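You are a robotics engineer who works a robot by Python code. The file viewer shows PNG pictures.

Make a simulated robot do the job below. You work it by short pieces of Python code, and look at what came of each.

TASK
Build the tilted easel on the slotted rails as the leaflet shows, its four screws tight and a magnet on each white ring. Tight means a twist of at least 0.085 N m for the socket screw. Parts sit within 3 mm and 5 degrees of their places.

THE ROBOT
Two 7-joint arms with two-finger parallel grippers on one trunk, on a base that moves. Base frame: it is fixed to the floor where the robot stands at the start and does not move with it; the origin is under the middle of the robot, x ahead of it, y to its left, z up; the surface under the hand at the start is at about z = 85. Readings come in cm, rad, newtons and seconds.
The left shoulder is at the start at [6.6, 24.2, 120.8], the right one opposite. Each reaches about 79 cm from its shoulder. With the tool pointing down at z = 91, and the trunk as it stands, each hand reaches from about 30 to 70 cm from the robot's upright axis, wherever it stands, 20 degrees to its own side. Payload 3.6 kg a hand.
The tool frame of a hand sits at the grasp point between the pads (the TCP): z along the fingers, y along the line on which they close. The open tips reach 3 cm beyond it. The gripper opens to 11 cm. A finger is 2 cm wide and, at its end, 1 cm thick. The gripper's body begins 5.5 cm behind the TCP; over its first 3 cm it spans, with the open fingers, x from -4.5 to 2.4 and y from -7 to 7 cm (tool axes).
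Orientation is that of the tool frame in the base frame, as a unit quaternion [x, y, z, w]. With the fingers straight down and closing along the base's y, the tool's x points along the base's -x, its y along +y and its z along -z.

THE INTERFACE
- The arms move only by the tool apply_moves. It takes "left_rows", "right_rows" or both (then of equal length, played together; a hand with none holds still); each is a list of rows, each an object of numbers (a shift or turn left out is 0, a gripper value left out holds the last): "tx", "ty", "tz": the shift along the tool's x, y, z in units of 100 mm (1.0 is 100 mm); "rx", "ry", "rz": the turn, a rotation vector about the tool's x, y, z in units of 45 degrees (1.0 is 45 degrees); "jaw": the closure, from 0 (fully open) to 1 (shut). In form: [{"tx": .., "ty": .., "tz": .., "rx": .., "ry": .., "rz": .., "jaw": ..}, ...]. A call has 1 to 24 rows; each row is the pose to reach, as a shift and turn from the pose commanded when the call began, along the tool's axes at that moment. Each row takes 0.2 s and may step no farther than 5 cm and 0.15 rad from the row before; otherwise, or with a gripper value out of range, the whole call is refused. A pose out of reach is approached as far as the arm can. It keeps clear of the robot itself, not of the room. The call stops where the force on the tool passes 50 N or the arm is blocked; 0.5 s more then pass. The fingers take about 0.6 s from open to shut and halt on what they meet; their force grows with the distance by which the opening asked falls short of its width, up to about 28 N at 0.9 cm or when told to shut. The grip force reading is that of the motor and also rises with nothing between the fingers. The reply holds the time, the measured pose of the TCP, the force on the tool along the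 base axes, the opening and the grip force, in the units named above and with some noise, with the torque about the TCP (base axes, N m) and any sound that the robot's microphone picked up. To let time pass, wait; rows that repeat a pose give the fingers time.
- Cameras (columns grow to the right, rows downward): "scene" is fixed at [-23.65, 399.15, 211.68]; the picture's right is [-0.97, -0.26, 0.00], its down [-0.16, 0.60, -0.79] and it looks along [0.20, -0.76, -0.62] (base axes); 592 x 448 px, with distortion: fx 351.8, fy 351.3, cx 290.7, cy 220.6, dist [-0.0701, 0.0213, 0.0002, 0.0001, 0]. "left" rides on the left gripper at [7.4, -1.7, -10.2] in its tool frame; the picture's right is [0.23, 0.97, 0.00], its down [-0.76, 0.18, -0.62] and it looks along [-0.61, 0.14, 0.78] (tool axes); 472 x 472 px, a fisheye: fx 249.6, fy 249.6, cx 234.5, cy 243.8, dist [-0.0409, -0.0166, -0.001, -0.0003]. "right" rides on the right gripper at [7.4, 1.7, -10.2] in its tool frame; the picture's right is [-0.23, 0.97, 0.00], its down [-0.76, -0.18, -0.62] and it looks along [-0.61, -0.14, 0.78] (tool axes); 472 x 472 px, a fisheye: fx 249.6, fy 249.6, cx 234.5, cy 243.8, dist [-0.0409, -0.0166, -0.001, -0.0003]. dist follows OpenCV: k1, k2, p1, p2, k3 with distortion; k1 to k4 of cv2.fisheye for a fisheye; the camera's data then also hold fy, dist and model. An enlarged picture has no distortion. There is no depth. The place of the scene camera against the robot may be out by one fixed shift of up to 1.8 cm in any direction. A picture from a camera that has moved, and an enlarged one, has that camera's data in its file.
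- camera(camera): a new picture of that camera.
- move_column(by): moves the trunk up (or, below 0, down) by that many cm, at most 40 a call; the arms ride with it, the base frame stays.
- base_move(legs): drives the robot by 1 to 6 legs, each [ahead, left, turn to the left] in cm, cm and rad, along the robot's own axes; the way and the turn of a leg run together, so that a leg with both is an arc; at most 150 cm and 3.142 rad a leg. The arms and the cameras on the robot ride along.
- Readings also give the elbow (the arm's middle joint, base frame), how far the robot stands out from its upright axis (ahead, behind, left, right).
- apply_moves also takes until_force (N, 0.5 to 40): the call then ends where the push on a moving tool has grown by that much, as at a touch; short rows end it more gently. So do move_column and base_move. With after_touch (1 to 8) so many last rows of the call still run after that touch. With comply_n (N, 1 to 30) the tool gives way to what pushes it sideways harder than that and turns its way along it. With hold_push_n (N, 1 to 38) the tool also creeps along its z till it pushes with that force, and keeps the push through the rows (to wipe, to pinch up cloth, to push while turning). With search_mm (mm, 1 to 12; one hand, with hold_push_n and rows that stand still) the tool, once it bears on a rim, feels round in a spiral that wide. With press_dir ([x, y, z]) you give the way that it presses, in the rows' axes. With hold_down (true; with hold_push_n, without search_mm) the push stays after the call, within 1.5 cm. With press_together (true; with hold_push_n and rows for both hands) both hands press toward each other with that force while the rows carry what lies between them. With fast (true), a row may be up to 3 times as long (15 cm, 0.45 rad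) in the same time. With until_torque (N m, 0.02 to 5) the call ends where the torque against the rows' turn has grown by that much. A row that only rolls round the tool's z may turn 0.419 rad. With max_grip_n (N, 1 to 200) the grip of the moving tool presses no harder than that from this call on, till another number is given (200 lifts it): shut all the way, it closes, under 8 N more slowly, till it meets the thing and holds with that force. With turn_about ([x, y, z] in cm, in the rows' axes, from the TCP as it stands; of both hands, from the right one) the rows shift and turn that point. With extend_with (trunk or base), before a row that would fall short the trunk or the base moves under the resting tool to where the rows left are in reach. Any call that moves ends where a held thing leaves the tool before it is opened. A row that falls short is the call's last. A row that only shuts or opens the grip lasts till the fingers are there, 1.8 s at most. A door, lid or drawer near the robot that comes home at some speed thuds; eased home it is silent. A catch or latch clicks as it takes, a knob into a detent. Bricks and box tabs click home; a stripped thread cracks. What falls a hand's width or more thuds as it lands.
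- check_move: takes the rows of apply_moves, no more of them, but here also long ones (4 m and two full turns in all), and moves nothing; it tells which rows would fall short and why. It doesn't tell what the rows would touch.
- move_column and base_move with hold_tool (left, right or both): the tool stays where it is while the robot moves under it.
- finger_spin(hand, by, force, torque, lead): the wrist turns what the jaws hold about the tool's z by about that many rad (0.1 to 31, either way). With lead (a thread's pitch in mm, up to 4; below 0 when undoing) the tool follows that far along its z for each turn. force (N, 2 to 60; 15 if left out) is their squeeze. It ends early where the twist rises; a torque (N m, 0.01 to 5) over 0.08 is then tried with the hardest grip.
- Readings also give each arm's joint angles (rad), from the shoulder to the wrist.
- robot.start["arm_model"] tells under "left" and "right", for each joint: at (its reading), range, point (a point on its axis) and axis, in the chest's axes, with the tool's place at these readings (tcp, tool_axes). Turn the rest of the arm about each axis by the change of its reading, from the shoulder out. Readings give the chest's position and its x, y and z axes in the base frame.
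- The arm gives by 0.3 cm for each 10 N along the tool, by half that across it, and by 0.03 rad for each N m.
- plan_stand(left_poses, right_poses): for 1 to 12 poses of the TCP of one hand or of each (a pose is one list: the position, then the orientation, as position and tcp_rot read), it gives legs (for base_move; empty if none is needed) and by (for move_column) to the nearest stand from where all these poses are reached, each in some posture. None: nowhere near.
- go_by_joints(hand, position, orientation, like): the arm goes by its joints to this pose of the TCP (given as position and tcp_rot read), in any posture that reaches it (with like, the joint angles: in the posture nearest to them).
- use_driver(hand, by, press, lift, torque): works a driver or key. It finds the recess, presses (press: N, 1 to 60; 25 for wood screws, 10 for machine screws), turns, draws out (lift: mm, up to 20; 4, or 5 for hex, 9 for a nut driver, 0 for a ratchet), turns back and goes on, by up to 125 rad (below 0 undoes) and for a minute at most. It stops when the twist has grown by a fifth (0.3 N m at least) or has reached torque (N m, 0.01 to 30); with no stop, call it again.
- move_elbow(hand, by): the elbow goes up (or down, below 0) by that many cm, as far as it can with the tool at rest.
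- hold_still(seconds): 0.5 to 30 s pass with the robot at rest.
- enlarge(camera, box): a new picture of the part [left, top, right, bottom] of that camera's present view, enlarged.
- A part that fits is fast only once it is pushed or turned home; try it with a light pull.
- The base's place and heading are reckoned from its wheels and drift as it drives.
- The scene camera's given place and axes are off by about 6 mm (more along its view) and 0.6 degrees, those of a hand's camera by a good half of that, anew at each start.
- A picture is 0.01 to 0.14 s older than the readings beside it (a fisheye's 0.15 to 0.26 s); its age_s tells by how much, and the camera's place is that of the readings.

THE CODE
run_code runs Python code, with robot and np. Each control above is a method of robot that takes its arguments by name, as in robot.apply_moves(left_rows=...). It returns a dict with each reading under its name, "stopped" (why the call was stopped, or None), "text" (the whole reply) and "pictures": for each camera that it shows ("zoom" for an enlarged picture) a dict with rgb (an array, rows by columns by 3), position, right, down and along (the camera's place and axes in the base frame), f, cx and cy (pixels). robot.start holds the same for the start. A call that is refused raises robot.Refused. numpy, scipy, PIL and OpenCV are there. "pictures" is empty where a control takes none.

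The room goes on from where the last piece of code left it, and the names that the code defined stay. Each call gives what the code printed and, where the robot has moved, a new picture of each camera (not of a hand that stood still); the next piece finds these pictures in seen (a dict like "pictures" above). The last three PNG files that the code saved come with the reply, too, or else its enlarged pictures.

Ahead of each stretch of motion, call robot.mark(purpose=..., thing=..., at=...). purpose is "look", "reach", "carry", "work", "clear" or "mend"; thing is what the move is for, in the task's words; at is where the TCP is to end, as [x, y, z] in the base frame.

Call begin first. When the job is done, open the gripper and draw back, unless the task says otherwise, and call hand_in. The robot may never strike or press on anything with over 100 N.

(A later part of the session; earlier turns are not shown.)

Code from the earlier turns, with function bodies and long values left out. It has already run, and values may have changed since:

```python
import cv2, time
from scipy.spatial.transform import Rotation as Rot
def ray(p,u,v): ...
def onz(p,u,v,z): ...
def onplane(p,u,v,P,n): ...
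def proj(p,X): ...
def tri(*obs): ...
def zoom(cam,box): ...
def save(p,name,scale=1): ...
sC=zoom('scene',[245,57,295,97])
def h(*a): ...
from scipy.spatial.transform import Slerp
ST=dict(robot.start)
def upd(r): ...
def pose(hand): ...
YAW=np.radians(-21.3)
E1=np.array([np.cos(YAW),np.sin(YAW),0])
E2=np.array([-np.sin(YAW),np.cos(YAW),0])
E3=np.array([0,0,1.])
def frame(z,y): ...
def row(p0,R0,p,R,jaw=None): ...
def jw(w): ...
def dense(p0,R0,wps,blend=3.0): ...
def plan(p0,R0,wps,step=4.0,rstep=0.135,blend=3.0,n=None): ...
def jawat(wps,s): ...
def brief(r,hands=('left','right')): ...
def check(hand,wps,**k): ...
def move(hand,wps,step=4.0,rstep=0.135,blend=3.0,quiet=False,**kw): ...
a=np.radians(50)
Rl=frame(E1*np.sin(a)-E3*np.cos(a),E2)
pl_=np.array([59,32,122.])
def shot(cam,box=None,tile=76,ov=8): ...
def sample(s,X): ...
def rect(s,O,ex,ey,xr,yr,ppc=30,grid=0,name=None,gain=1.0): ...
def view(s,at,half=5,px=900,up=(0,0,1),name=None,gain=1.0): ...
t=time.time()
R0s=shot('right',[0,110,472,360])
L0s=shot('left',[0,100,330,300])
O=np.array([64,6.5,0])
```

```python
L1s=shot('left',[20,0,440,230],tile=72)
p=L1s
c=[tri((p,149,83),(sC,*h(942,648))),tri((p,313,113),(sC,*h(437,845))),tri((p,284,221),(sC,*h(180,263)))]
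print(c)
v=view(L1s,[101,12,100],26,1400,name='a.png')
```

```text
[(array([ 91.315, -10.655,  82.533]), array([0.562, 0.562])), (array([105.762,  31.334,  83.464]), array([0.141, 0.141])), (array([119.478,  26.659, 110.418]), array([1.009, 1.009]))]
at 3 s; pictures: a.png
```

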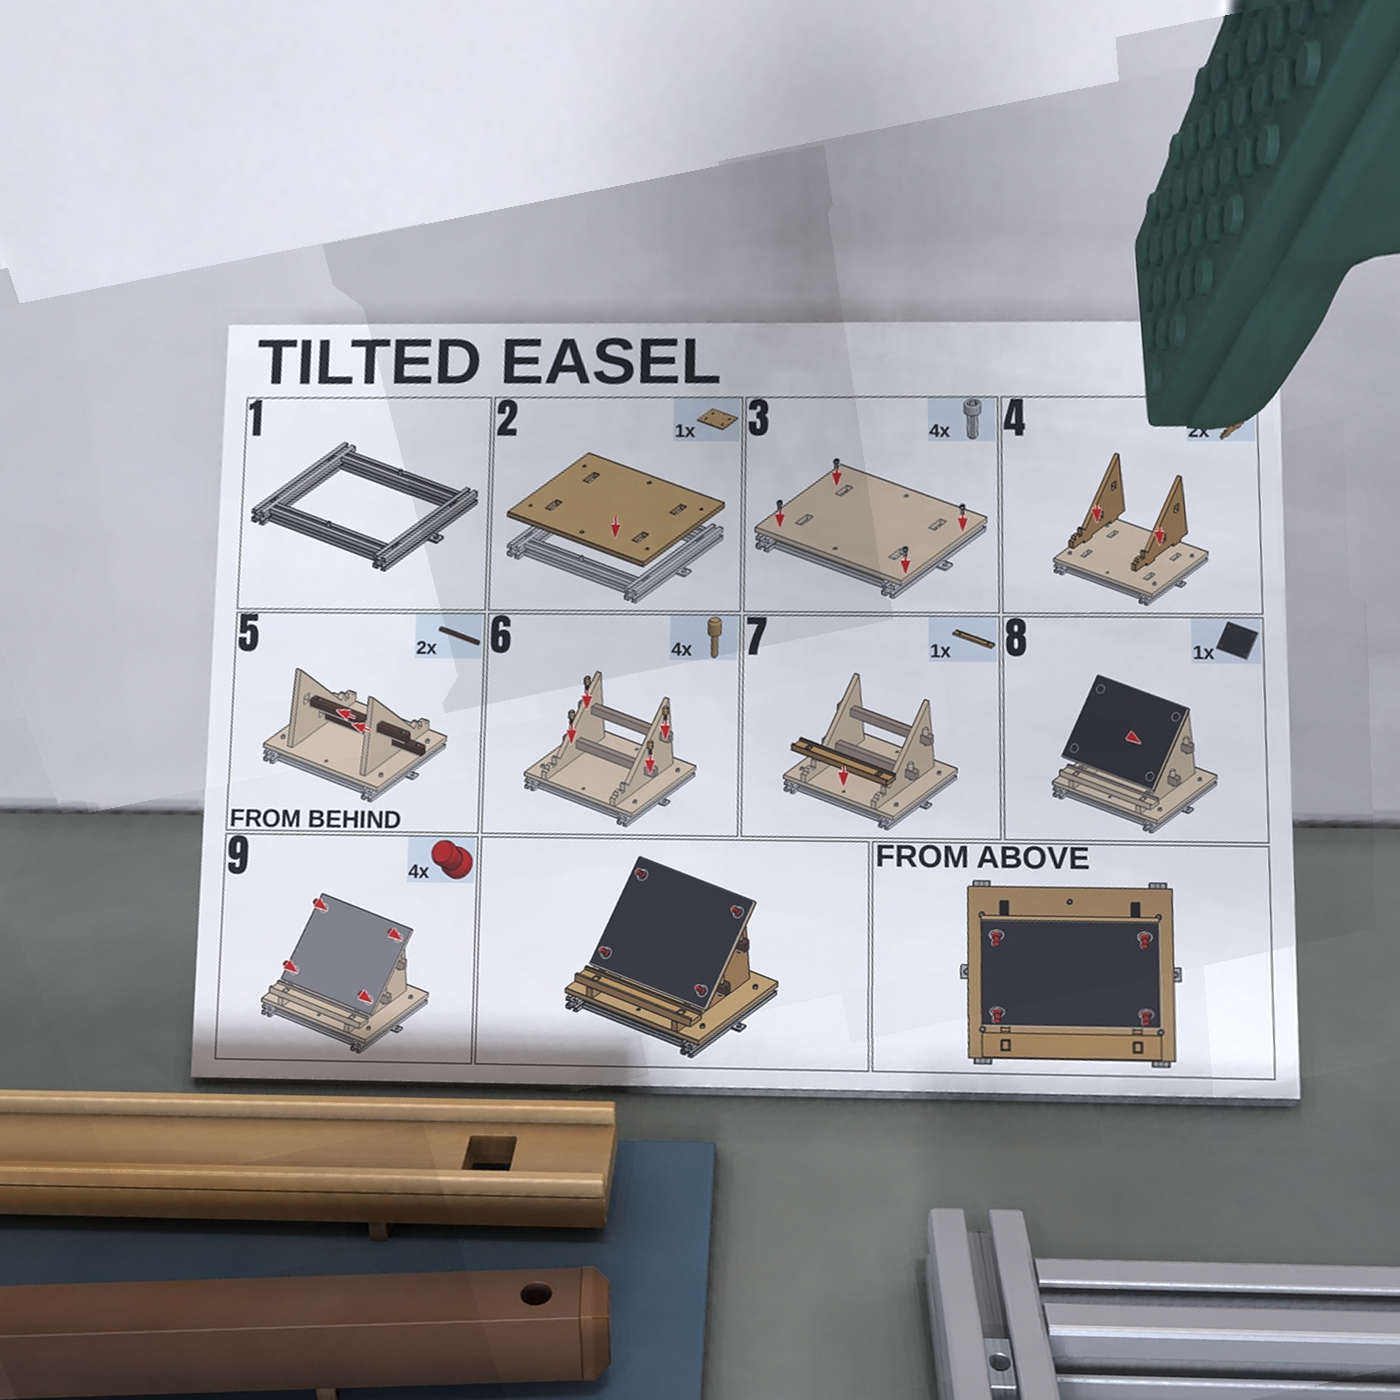

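```python
V1=v
def sub(s,V,box,name,W=1500):
    k=W/(box[2]-box[0]);H=int((box[3]-box[1])*k)
    p=dict(V);p['f']=V['f']*k;p['cx']=(V['cx']-box[0])*k;p['cy']=(V['cy']-box[1])*k
    x=(np.arange(W)-p['cx'])/p['f'];y=(np.arange(H)-p['cy'])/p['f']
    X=p['position']+30*(p['along']+x[None,:,None]*p['right']+y[:,None,None]*p['down'])
    p['rgb']=sample(s,X);save(p,name);return p
sub(L1s,V1,[235,395,1005,615],'a.png',1900);sub(L1s,V1,[1000,395,1275,845],'b.png',850);sub(L1s,V1,[225,610,1005,840],'c.png',1900);
```

```text
at 3 s; pictures: a.png, b.png, c.png
```

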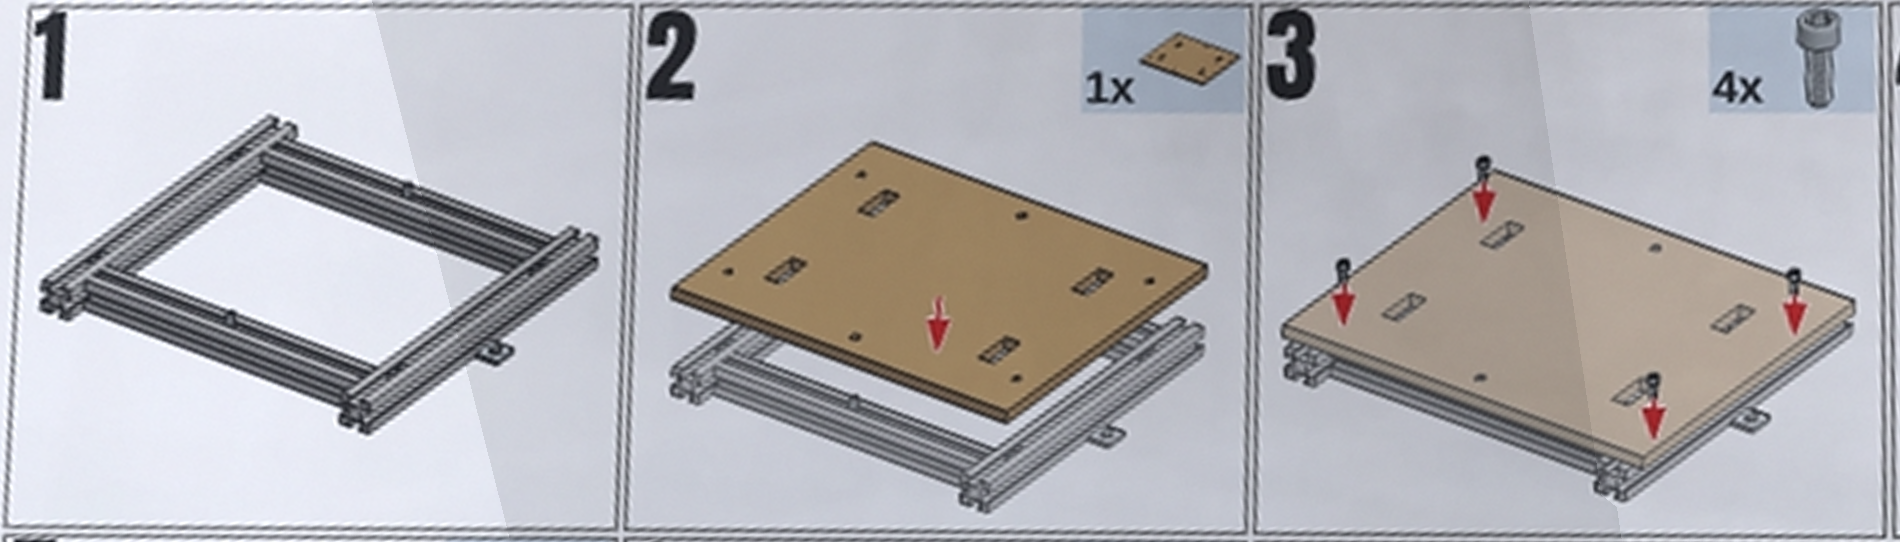

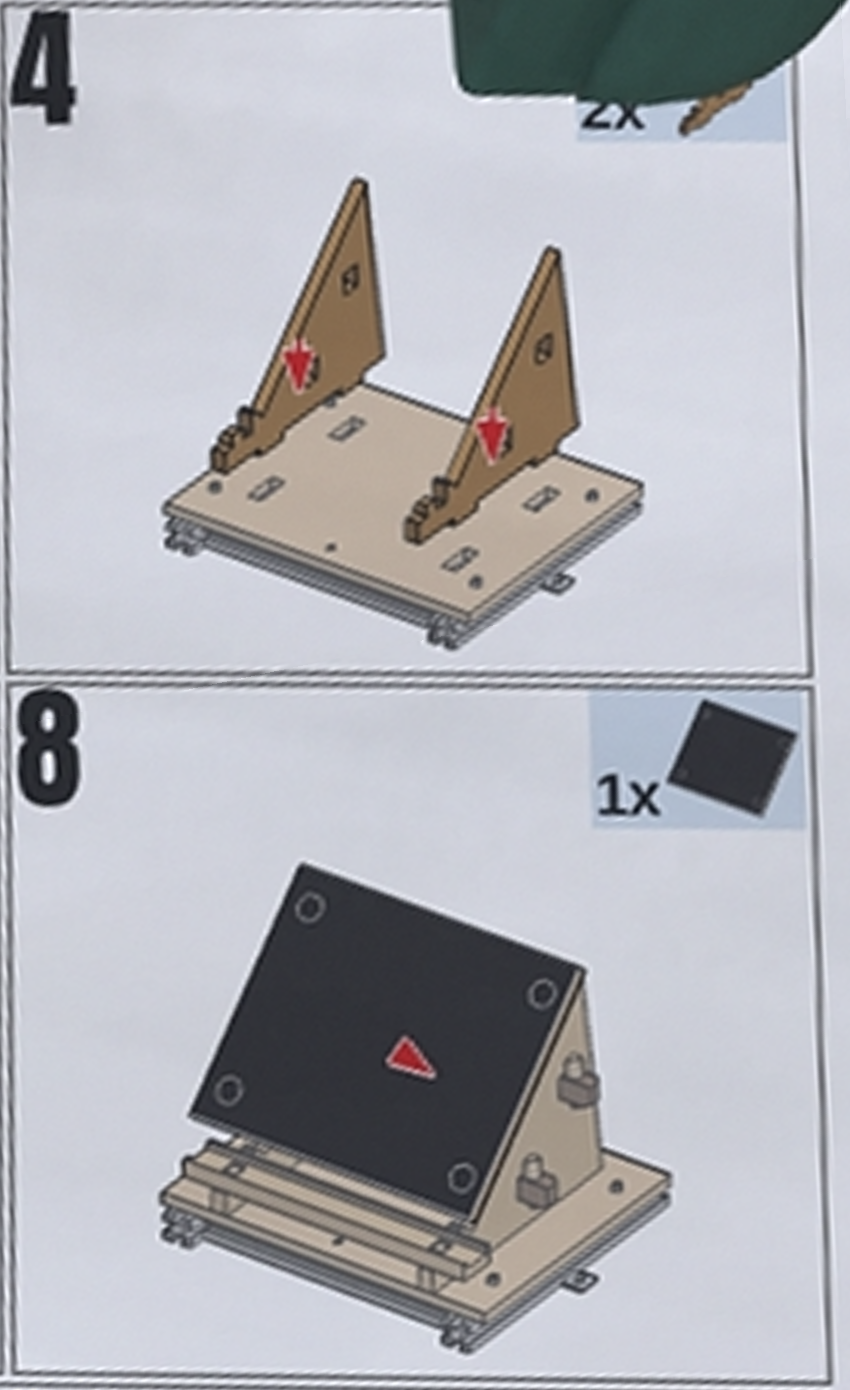

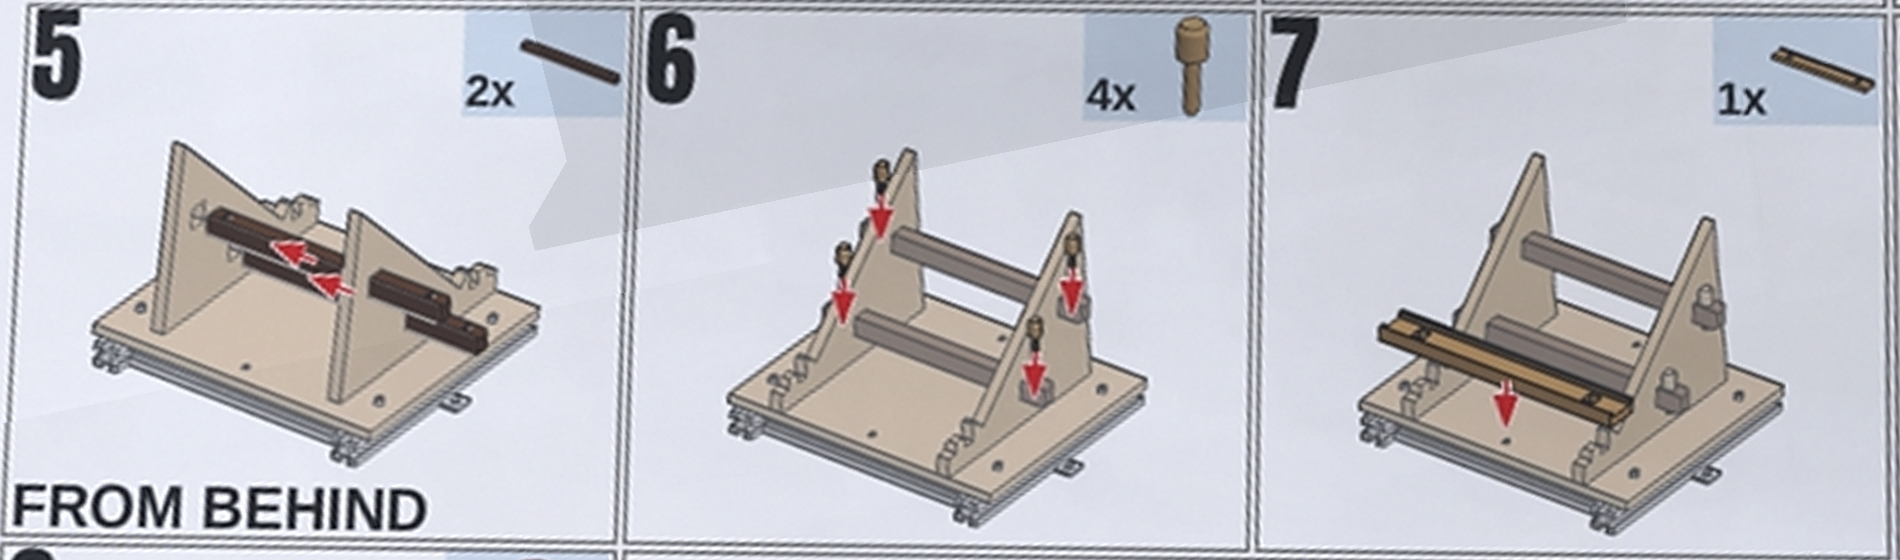

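```python
sub(L1s,V1,[540,845,800,1070],'a.png',1100);sub(L1s,V1,[940,865,1200,1080],'b.png',1100);
rect(L1s,O+87.5*E3,-E2,-E1,(-56,-14),(-26,14),28,2,'c.png');
```

```text
at 3 s; pictures: a.png, b.png, c.png
```

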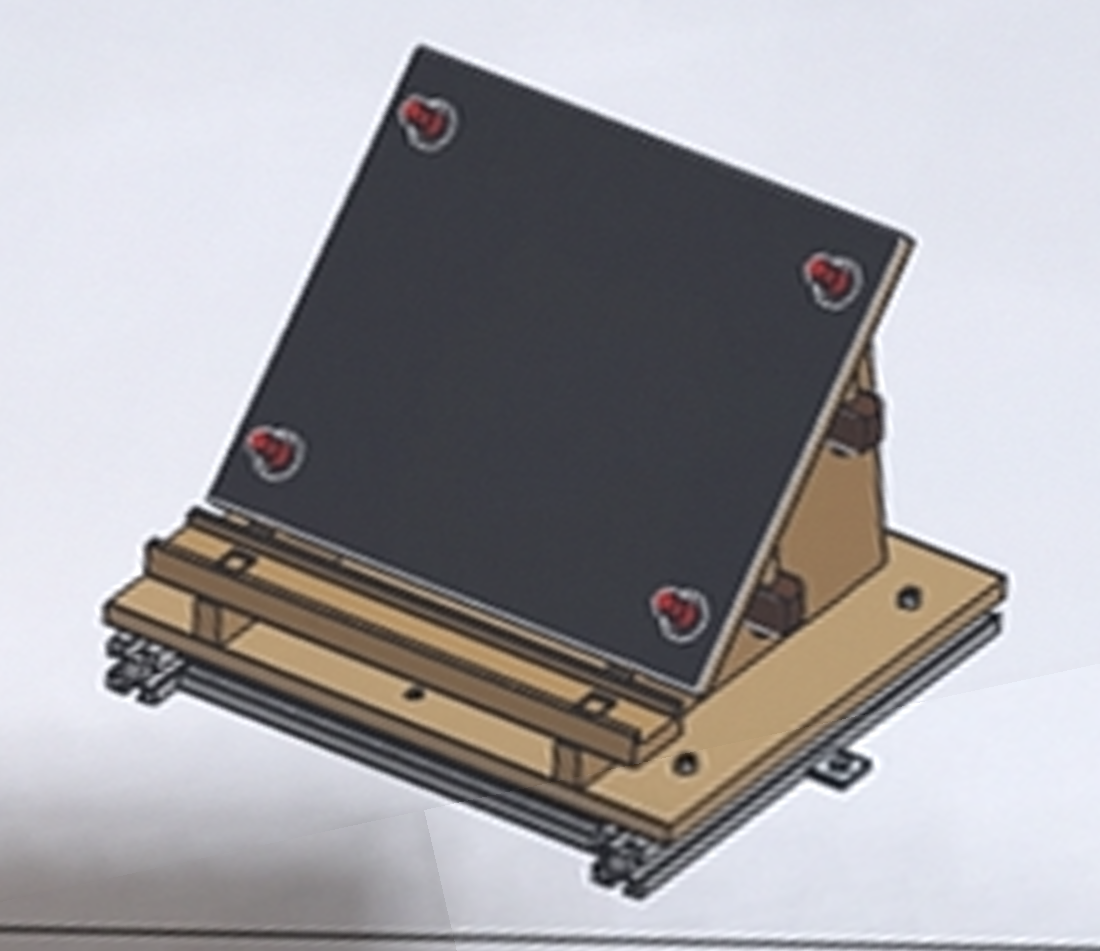

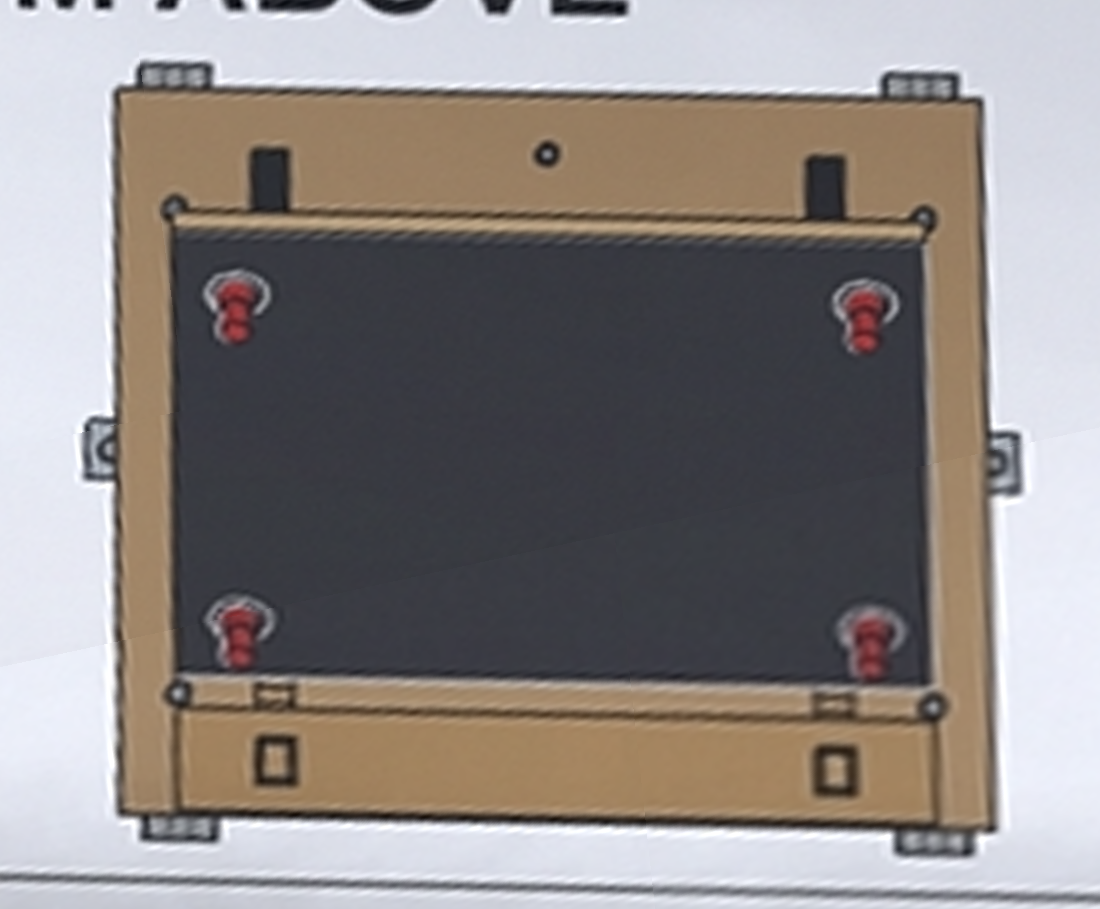

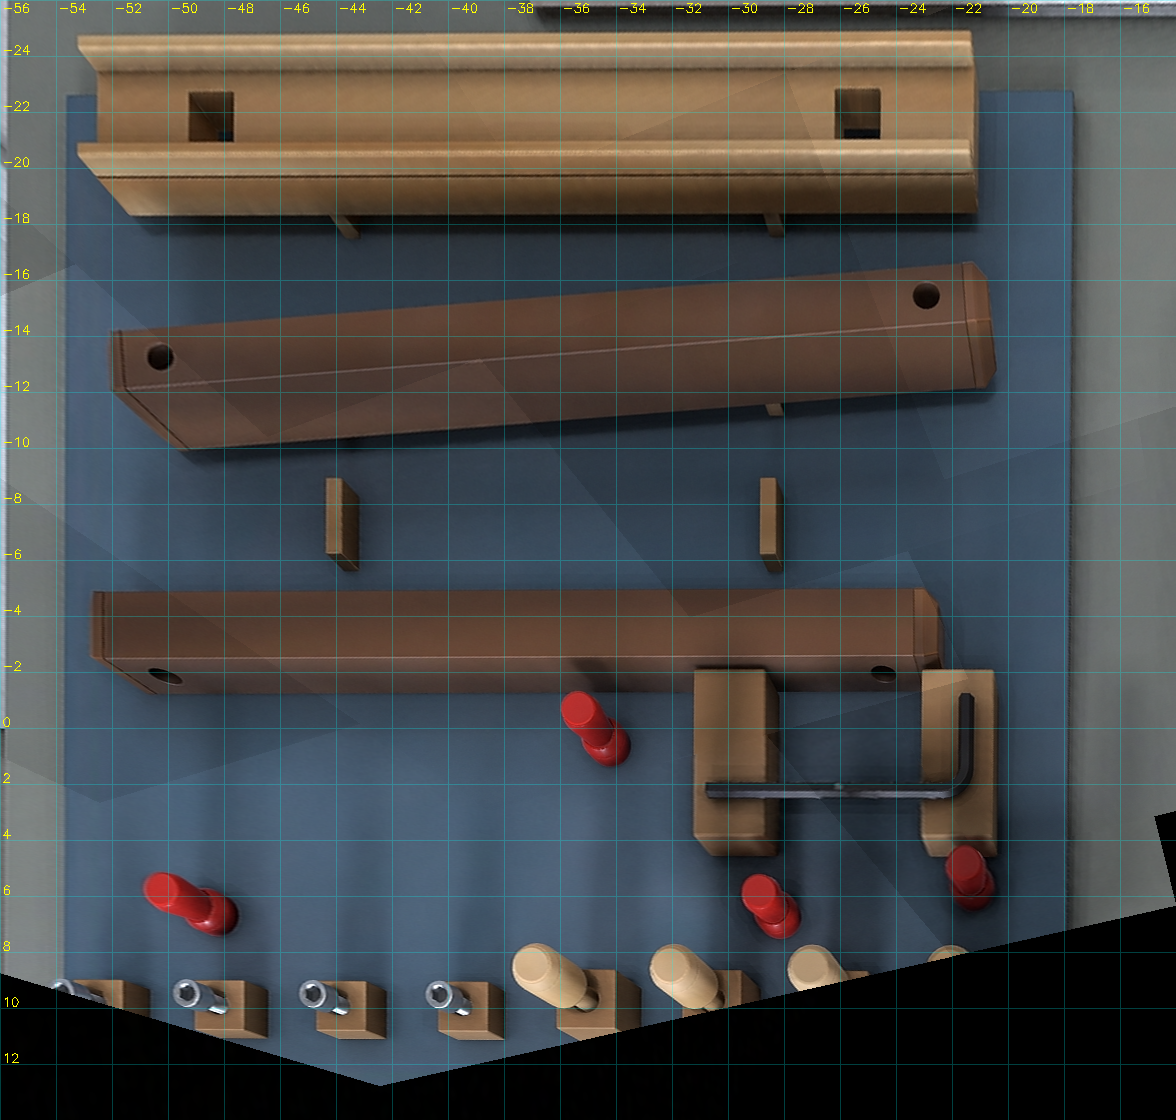

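```python
def toolrect(s,y,name=None,zr=(-4,4),xr=(-2.5,2.5),ppc=110,gain=2.2):
    p,R=s['tcp'];M=R.as_matrix()
    return rect(s,p+M[:,1]*y,M[:,0],M[:,2],xr,zr,ppc,1,name,gain)
for s in (L0s,R0s,L1s):
    p,R=s['tcp'];print(R.inv().apply(s['position']-p),R.inv().apply(s['right']),R.inv().apply(s['down']),R.inv().apply(s['along']),s['position'])
Lf=shot('left',[50,160,400,320],tile=72)
save(np.hstack([toolrect(Lf,-5.5),toolrect(Lf,5.5)]),'a.png')
save(np.hstack([toolrect(R0s,-5.5),toolrect(R0s,5.5)]),'b.png')
```

```text
[  7.384  -1.845 -10.14 ] [0.227 0.974 0.001] [-0.761  0.178 -0.624] [-0.607  0.14   0.782] [ 35.27  33.22 131.72]
[  7.306   1.785 -10.216] [-0.229  0.973  0.004] [-0.762 -0.177 -0.623] [-0.606 -0.145  0.782] [ 33.71  -1.74 128.24]
[  7.268  -1.678 -10.207] [0.226 0.974 0.004] [-0.761  0.179 -0.624] [-0.608  0.138  0.782] [ 49.67  29.88 123.09]
at 3 s; pictures: a.png, b.png
```

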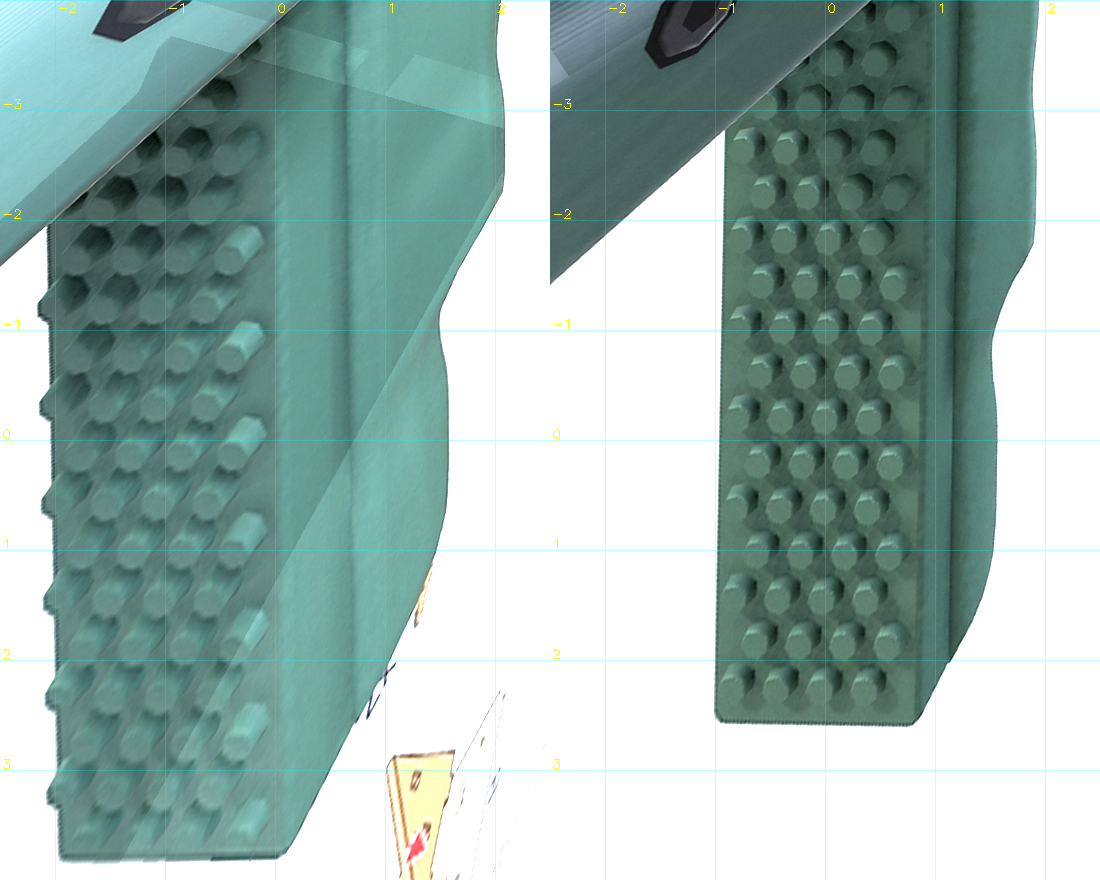

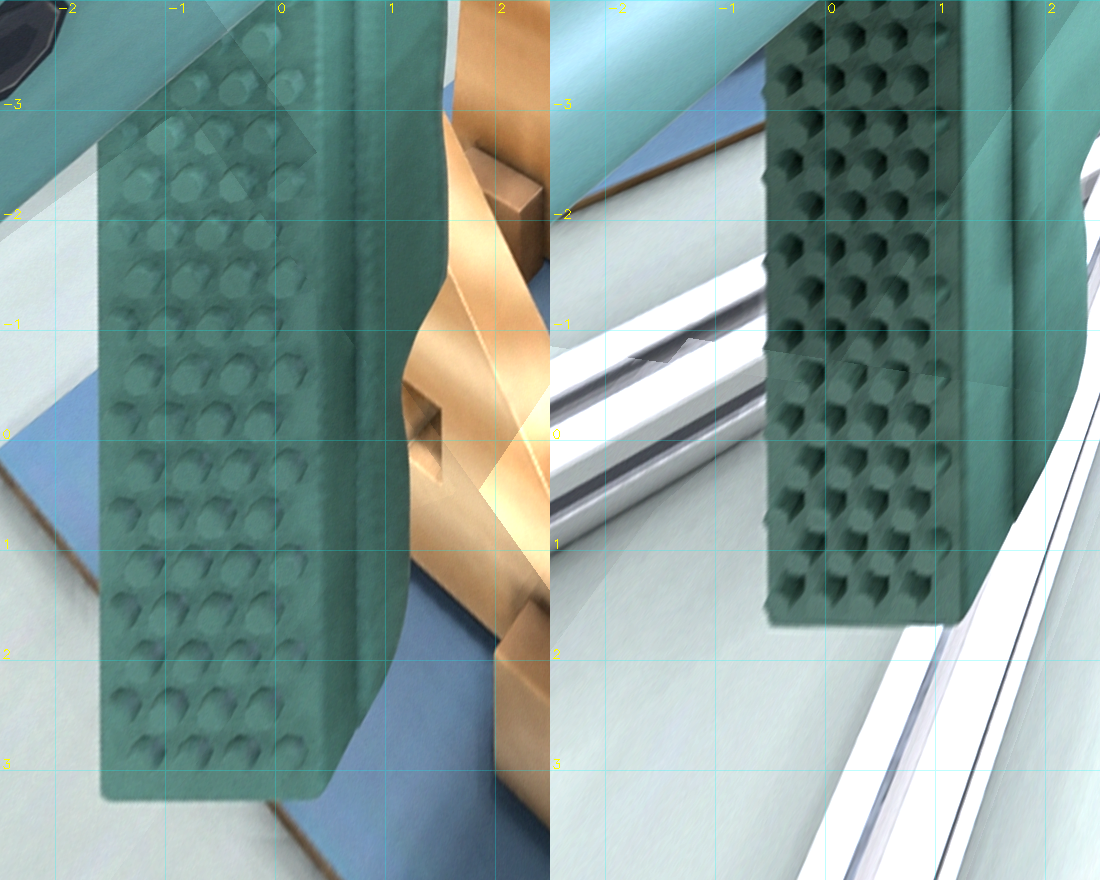

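```python
print(L1s['position'],Lf['position'],L1s['along'],Lf['along'])
NOM={'left':np.array([7.4,-1.7,-10.2]),'right':np.array([7.4,1.7,-10.2])}
def tr2(s,y,x0,z0):
    p,R=s['tcp'];M=R.as_matrix()
    return rect(s,p+M[:,1]*y,M[:,0],M[:,2],(x0-1.5,x0+1.5),(z0-1.2,z0+0.3),200,0.5,None,2.0)
save(np.vstack([np.hstack([tr2(Lf,-5.5,-1,3.8),tr2(Lf,5.5,0,2.6)]),np.hstack([tr2(R0s,-5.5,-0.5,3.3),tr2(R0s,5.5,0.5,1.7)])]),'a.png')
C0=np.array([63.9,0.65,0])
def T(u,v,z=0): return C0+u*E1+v*E2+z*E3
def toT(X):
    X=np.array(X,float)-C0; return np.stack([X@E1,X@E2,X[...,2]],-1)
def top(s,u,v,z,half=2,ppc=75,grid=1,gain=1.0,name=None,hv=None):
    hv=hv or half
    return rect(s,T(0,0,z),E2,E1,(v+hv,v-hv),(u+half,u-half),ppc,grid,name,gain)
pts=[(10,15.4),(10,-15.4),(-10,-15.4),(12.4,0),(-12.4,0),(-15.7,15.4)]
save(np.vstack([np.hstack([top(s,u,v,88) for u,v in pts]) for s in (R0s,L0s,L1s)]),'b.png')
```

```text
[ 49.67  29.88 123.09] [ 49.67  29.88 123.09] [ 0.973 -0.228 -0.042] [ 0.973 -0.228 -0.042]
Traceback (most recent call last):
  File "code12", line 7, in <module>
    save(np.vstack([np.hstack([tr2(Lf,-5.5,-1,3.8),tr2(Lf,5.5,0,2.6)]),np.hstack([tr2(R0s,-5.5,-0.5,3.3),tr2(R0s,5.5,0.5,1.7)])]),'a.png')
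                    ~~~~~~~~~^^^^^^^^^^^^^^^^^^^^^^^^^^^^^^^^^^^^^^^^^
ValueError: all the input array dimensions except for the concatenation axis must match exactly, but along dimension 0, the array at index 0 has size 300 and the array at index 1 has size 299
at 3 s; pictures: none, as the robot has not moved
```

```python
def rect(s,O,ex,ey,xr,yr,ppc=30,grid=0,name=None,gain=1.0):
    xs=xr[0]+np.sign(xr[1]-xr[0])*np.arange(int(round(abs(xr[1]-xr[0])*ppc)))/ppc;ys=yr[0]+np.sign(yr[1]-yr[0])*np.arange(int(round(abs(yr[1]-yr[0])*ppc)))/ppc
    X=np.array(O,float)+xs[None,:,None]*np.array(ex)+ys[:,None,None]*np.array(ey)
    im=np.clip(sample(s,X).astype(float)*gain,0,255).astype(np.uint8)
    if grid:
        ov=im.copy()
        for g in np.arange(np.ceil(min(xr)/grid)*grid,max(xr)+1e-6,grid):
            u=int(round(abs(g-xr[0])*ppc));cv2.line(ov,(u,0),(u,im.shape[0]),(0,255,255),1)
            for q in(im,ov):cv2.putText(q,'%g'%round(g,2),(u+2,12),0,0.42,(255,255,0),1)
        for g in np.arange(np.ceil(min(yr)/grid)*grid,max(yr)+1e-6,grid):
            v=int(round(abs(g-yr[0])*ppc));cv2.line(ov,(0,v),(im.shape[1],v),(0,255,255),1)
            for q in(im,ov):cv2.putText(q,'%g'%round(g,2),(2,v-2),0,0.42,(255,255,0),1)
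        im=cv2.addWeighted(im,0.75,ov,0.25,0)
    if name: save(im,name)
    return im
save(np.vstack([np.hstack([tr2(Lf,-5.5,-1,3.8),tr2(Lf,5.5,0,2.6)]),np.hstack([tr2(R0s,-5.5,-0.5,3.3),tr2(R0s,5.5,0.5,1.7)])]),'a.png')
C0=np.array([63.9,0.65,0])
def T(u,v,z=0): return C0+u*E1+v*E2+z*E3
def toT(X):
    X=np.array(X,float)-C0; return np.stack([X@E1,X@E2,X[...,2]],-1)
def top(s,u,v,z,half=2,ppc=75,grid=1,gain=1.0,name=None,hv=None):
    hv=hv or half
    return rect(s,T(0,0,z),E2,E1,(v+hv,v-hv),(u+half,u-half),ppc,grid,name,gain)
pts=[(10,15.4),(10,-15.4),(-10,-15.4),(12.4,0),(-12.4,0),(-15.7,15.4)]
save(np.vstack([np.hstack([top(s,u,v,88) for u,v in pts]) for s in (R0s,L0s,L1s)]),'b.png')
```

```text
at 3 s; pictures: a.png, b.png
```

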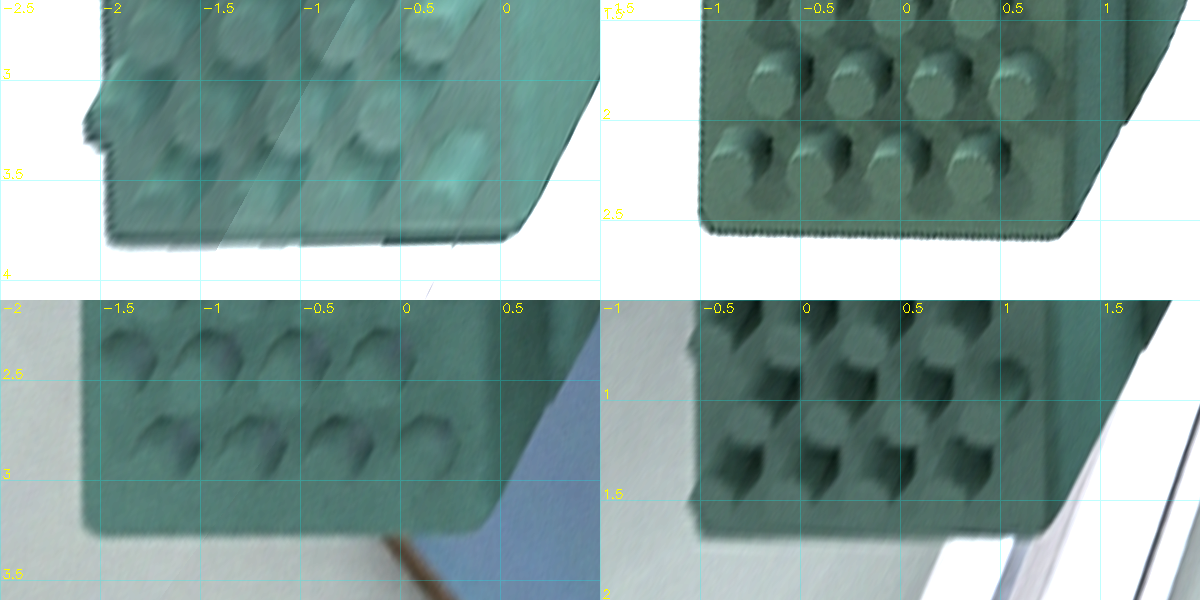

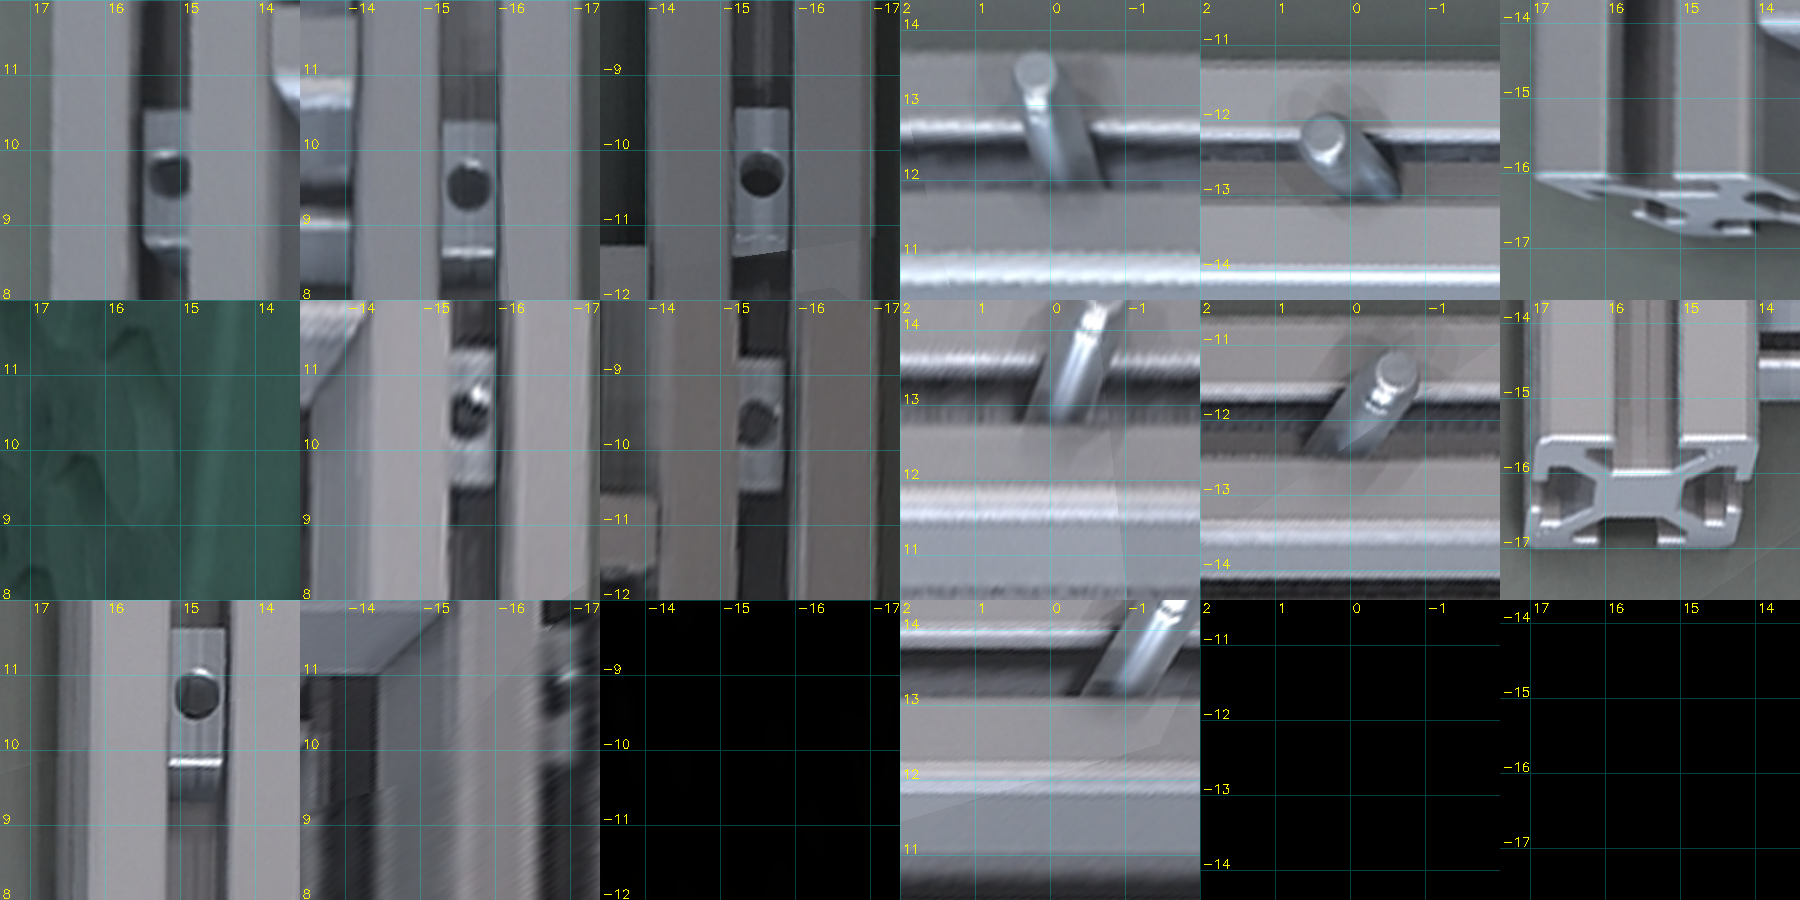

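```python
save(np.vstack([top(s,-8,42.5,88,7,50,1,hv=18) for s in (L0s,L1s)]),'a.png')
pts=[(15.7,15.4),(15.7,-15.4),(-15.7,-15.4),(0,-18),(0,18)]
save(np.vstack([np.hstack([top(s,u,v,88 if abs(v)<17 else 85.5,2.5,70) for u,v in pts]) for s in (R0s,L0s,L1s)]),'b.png')
```

```text
at 3 s; pictures: a.png, b.png
```

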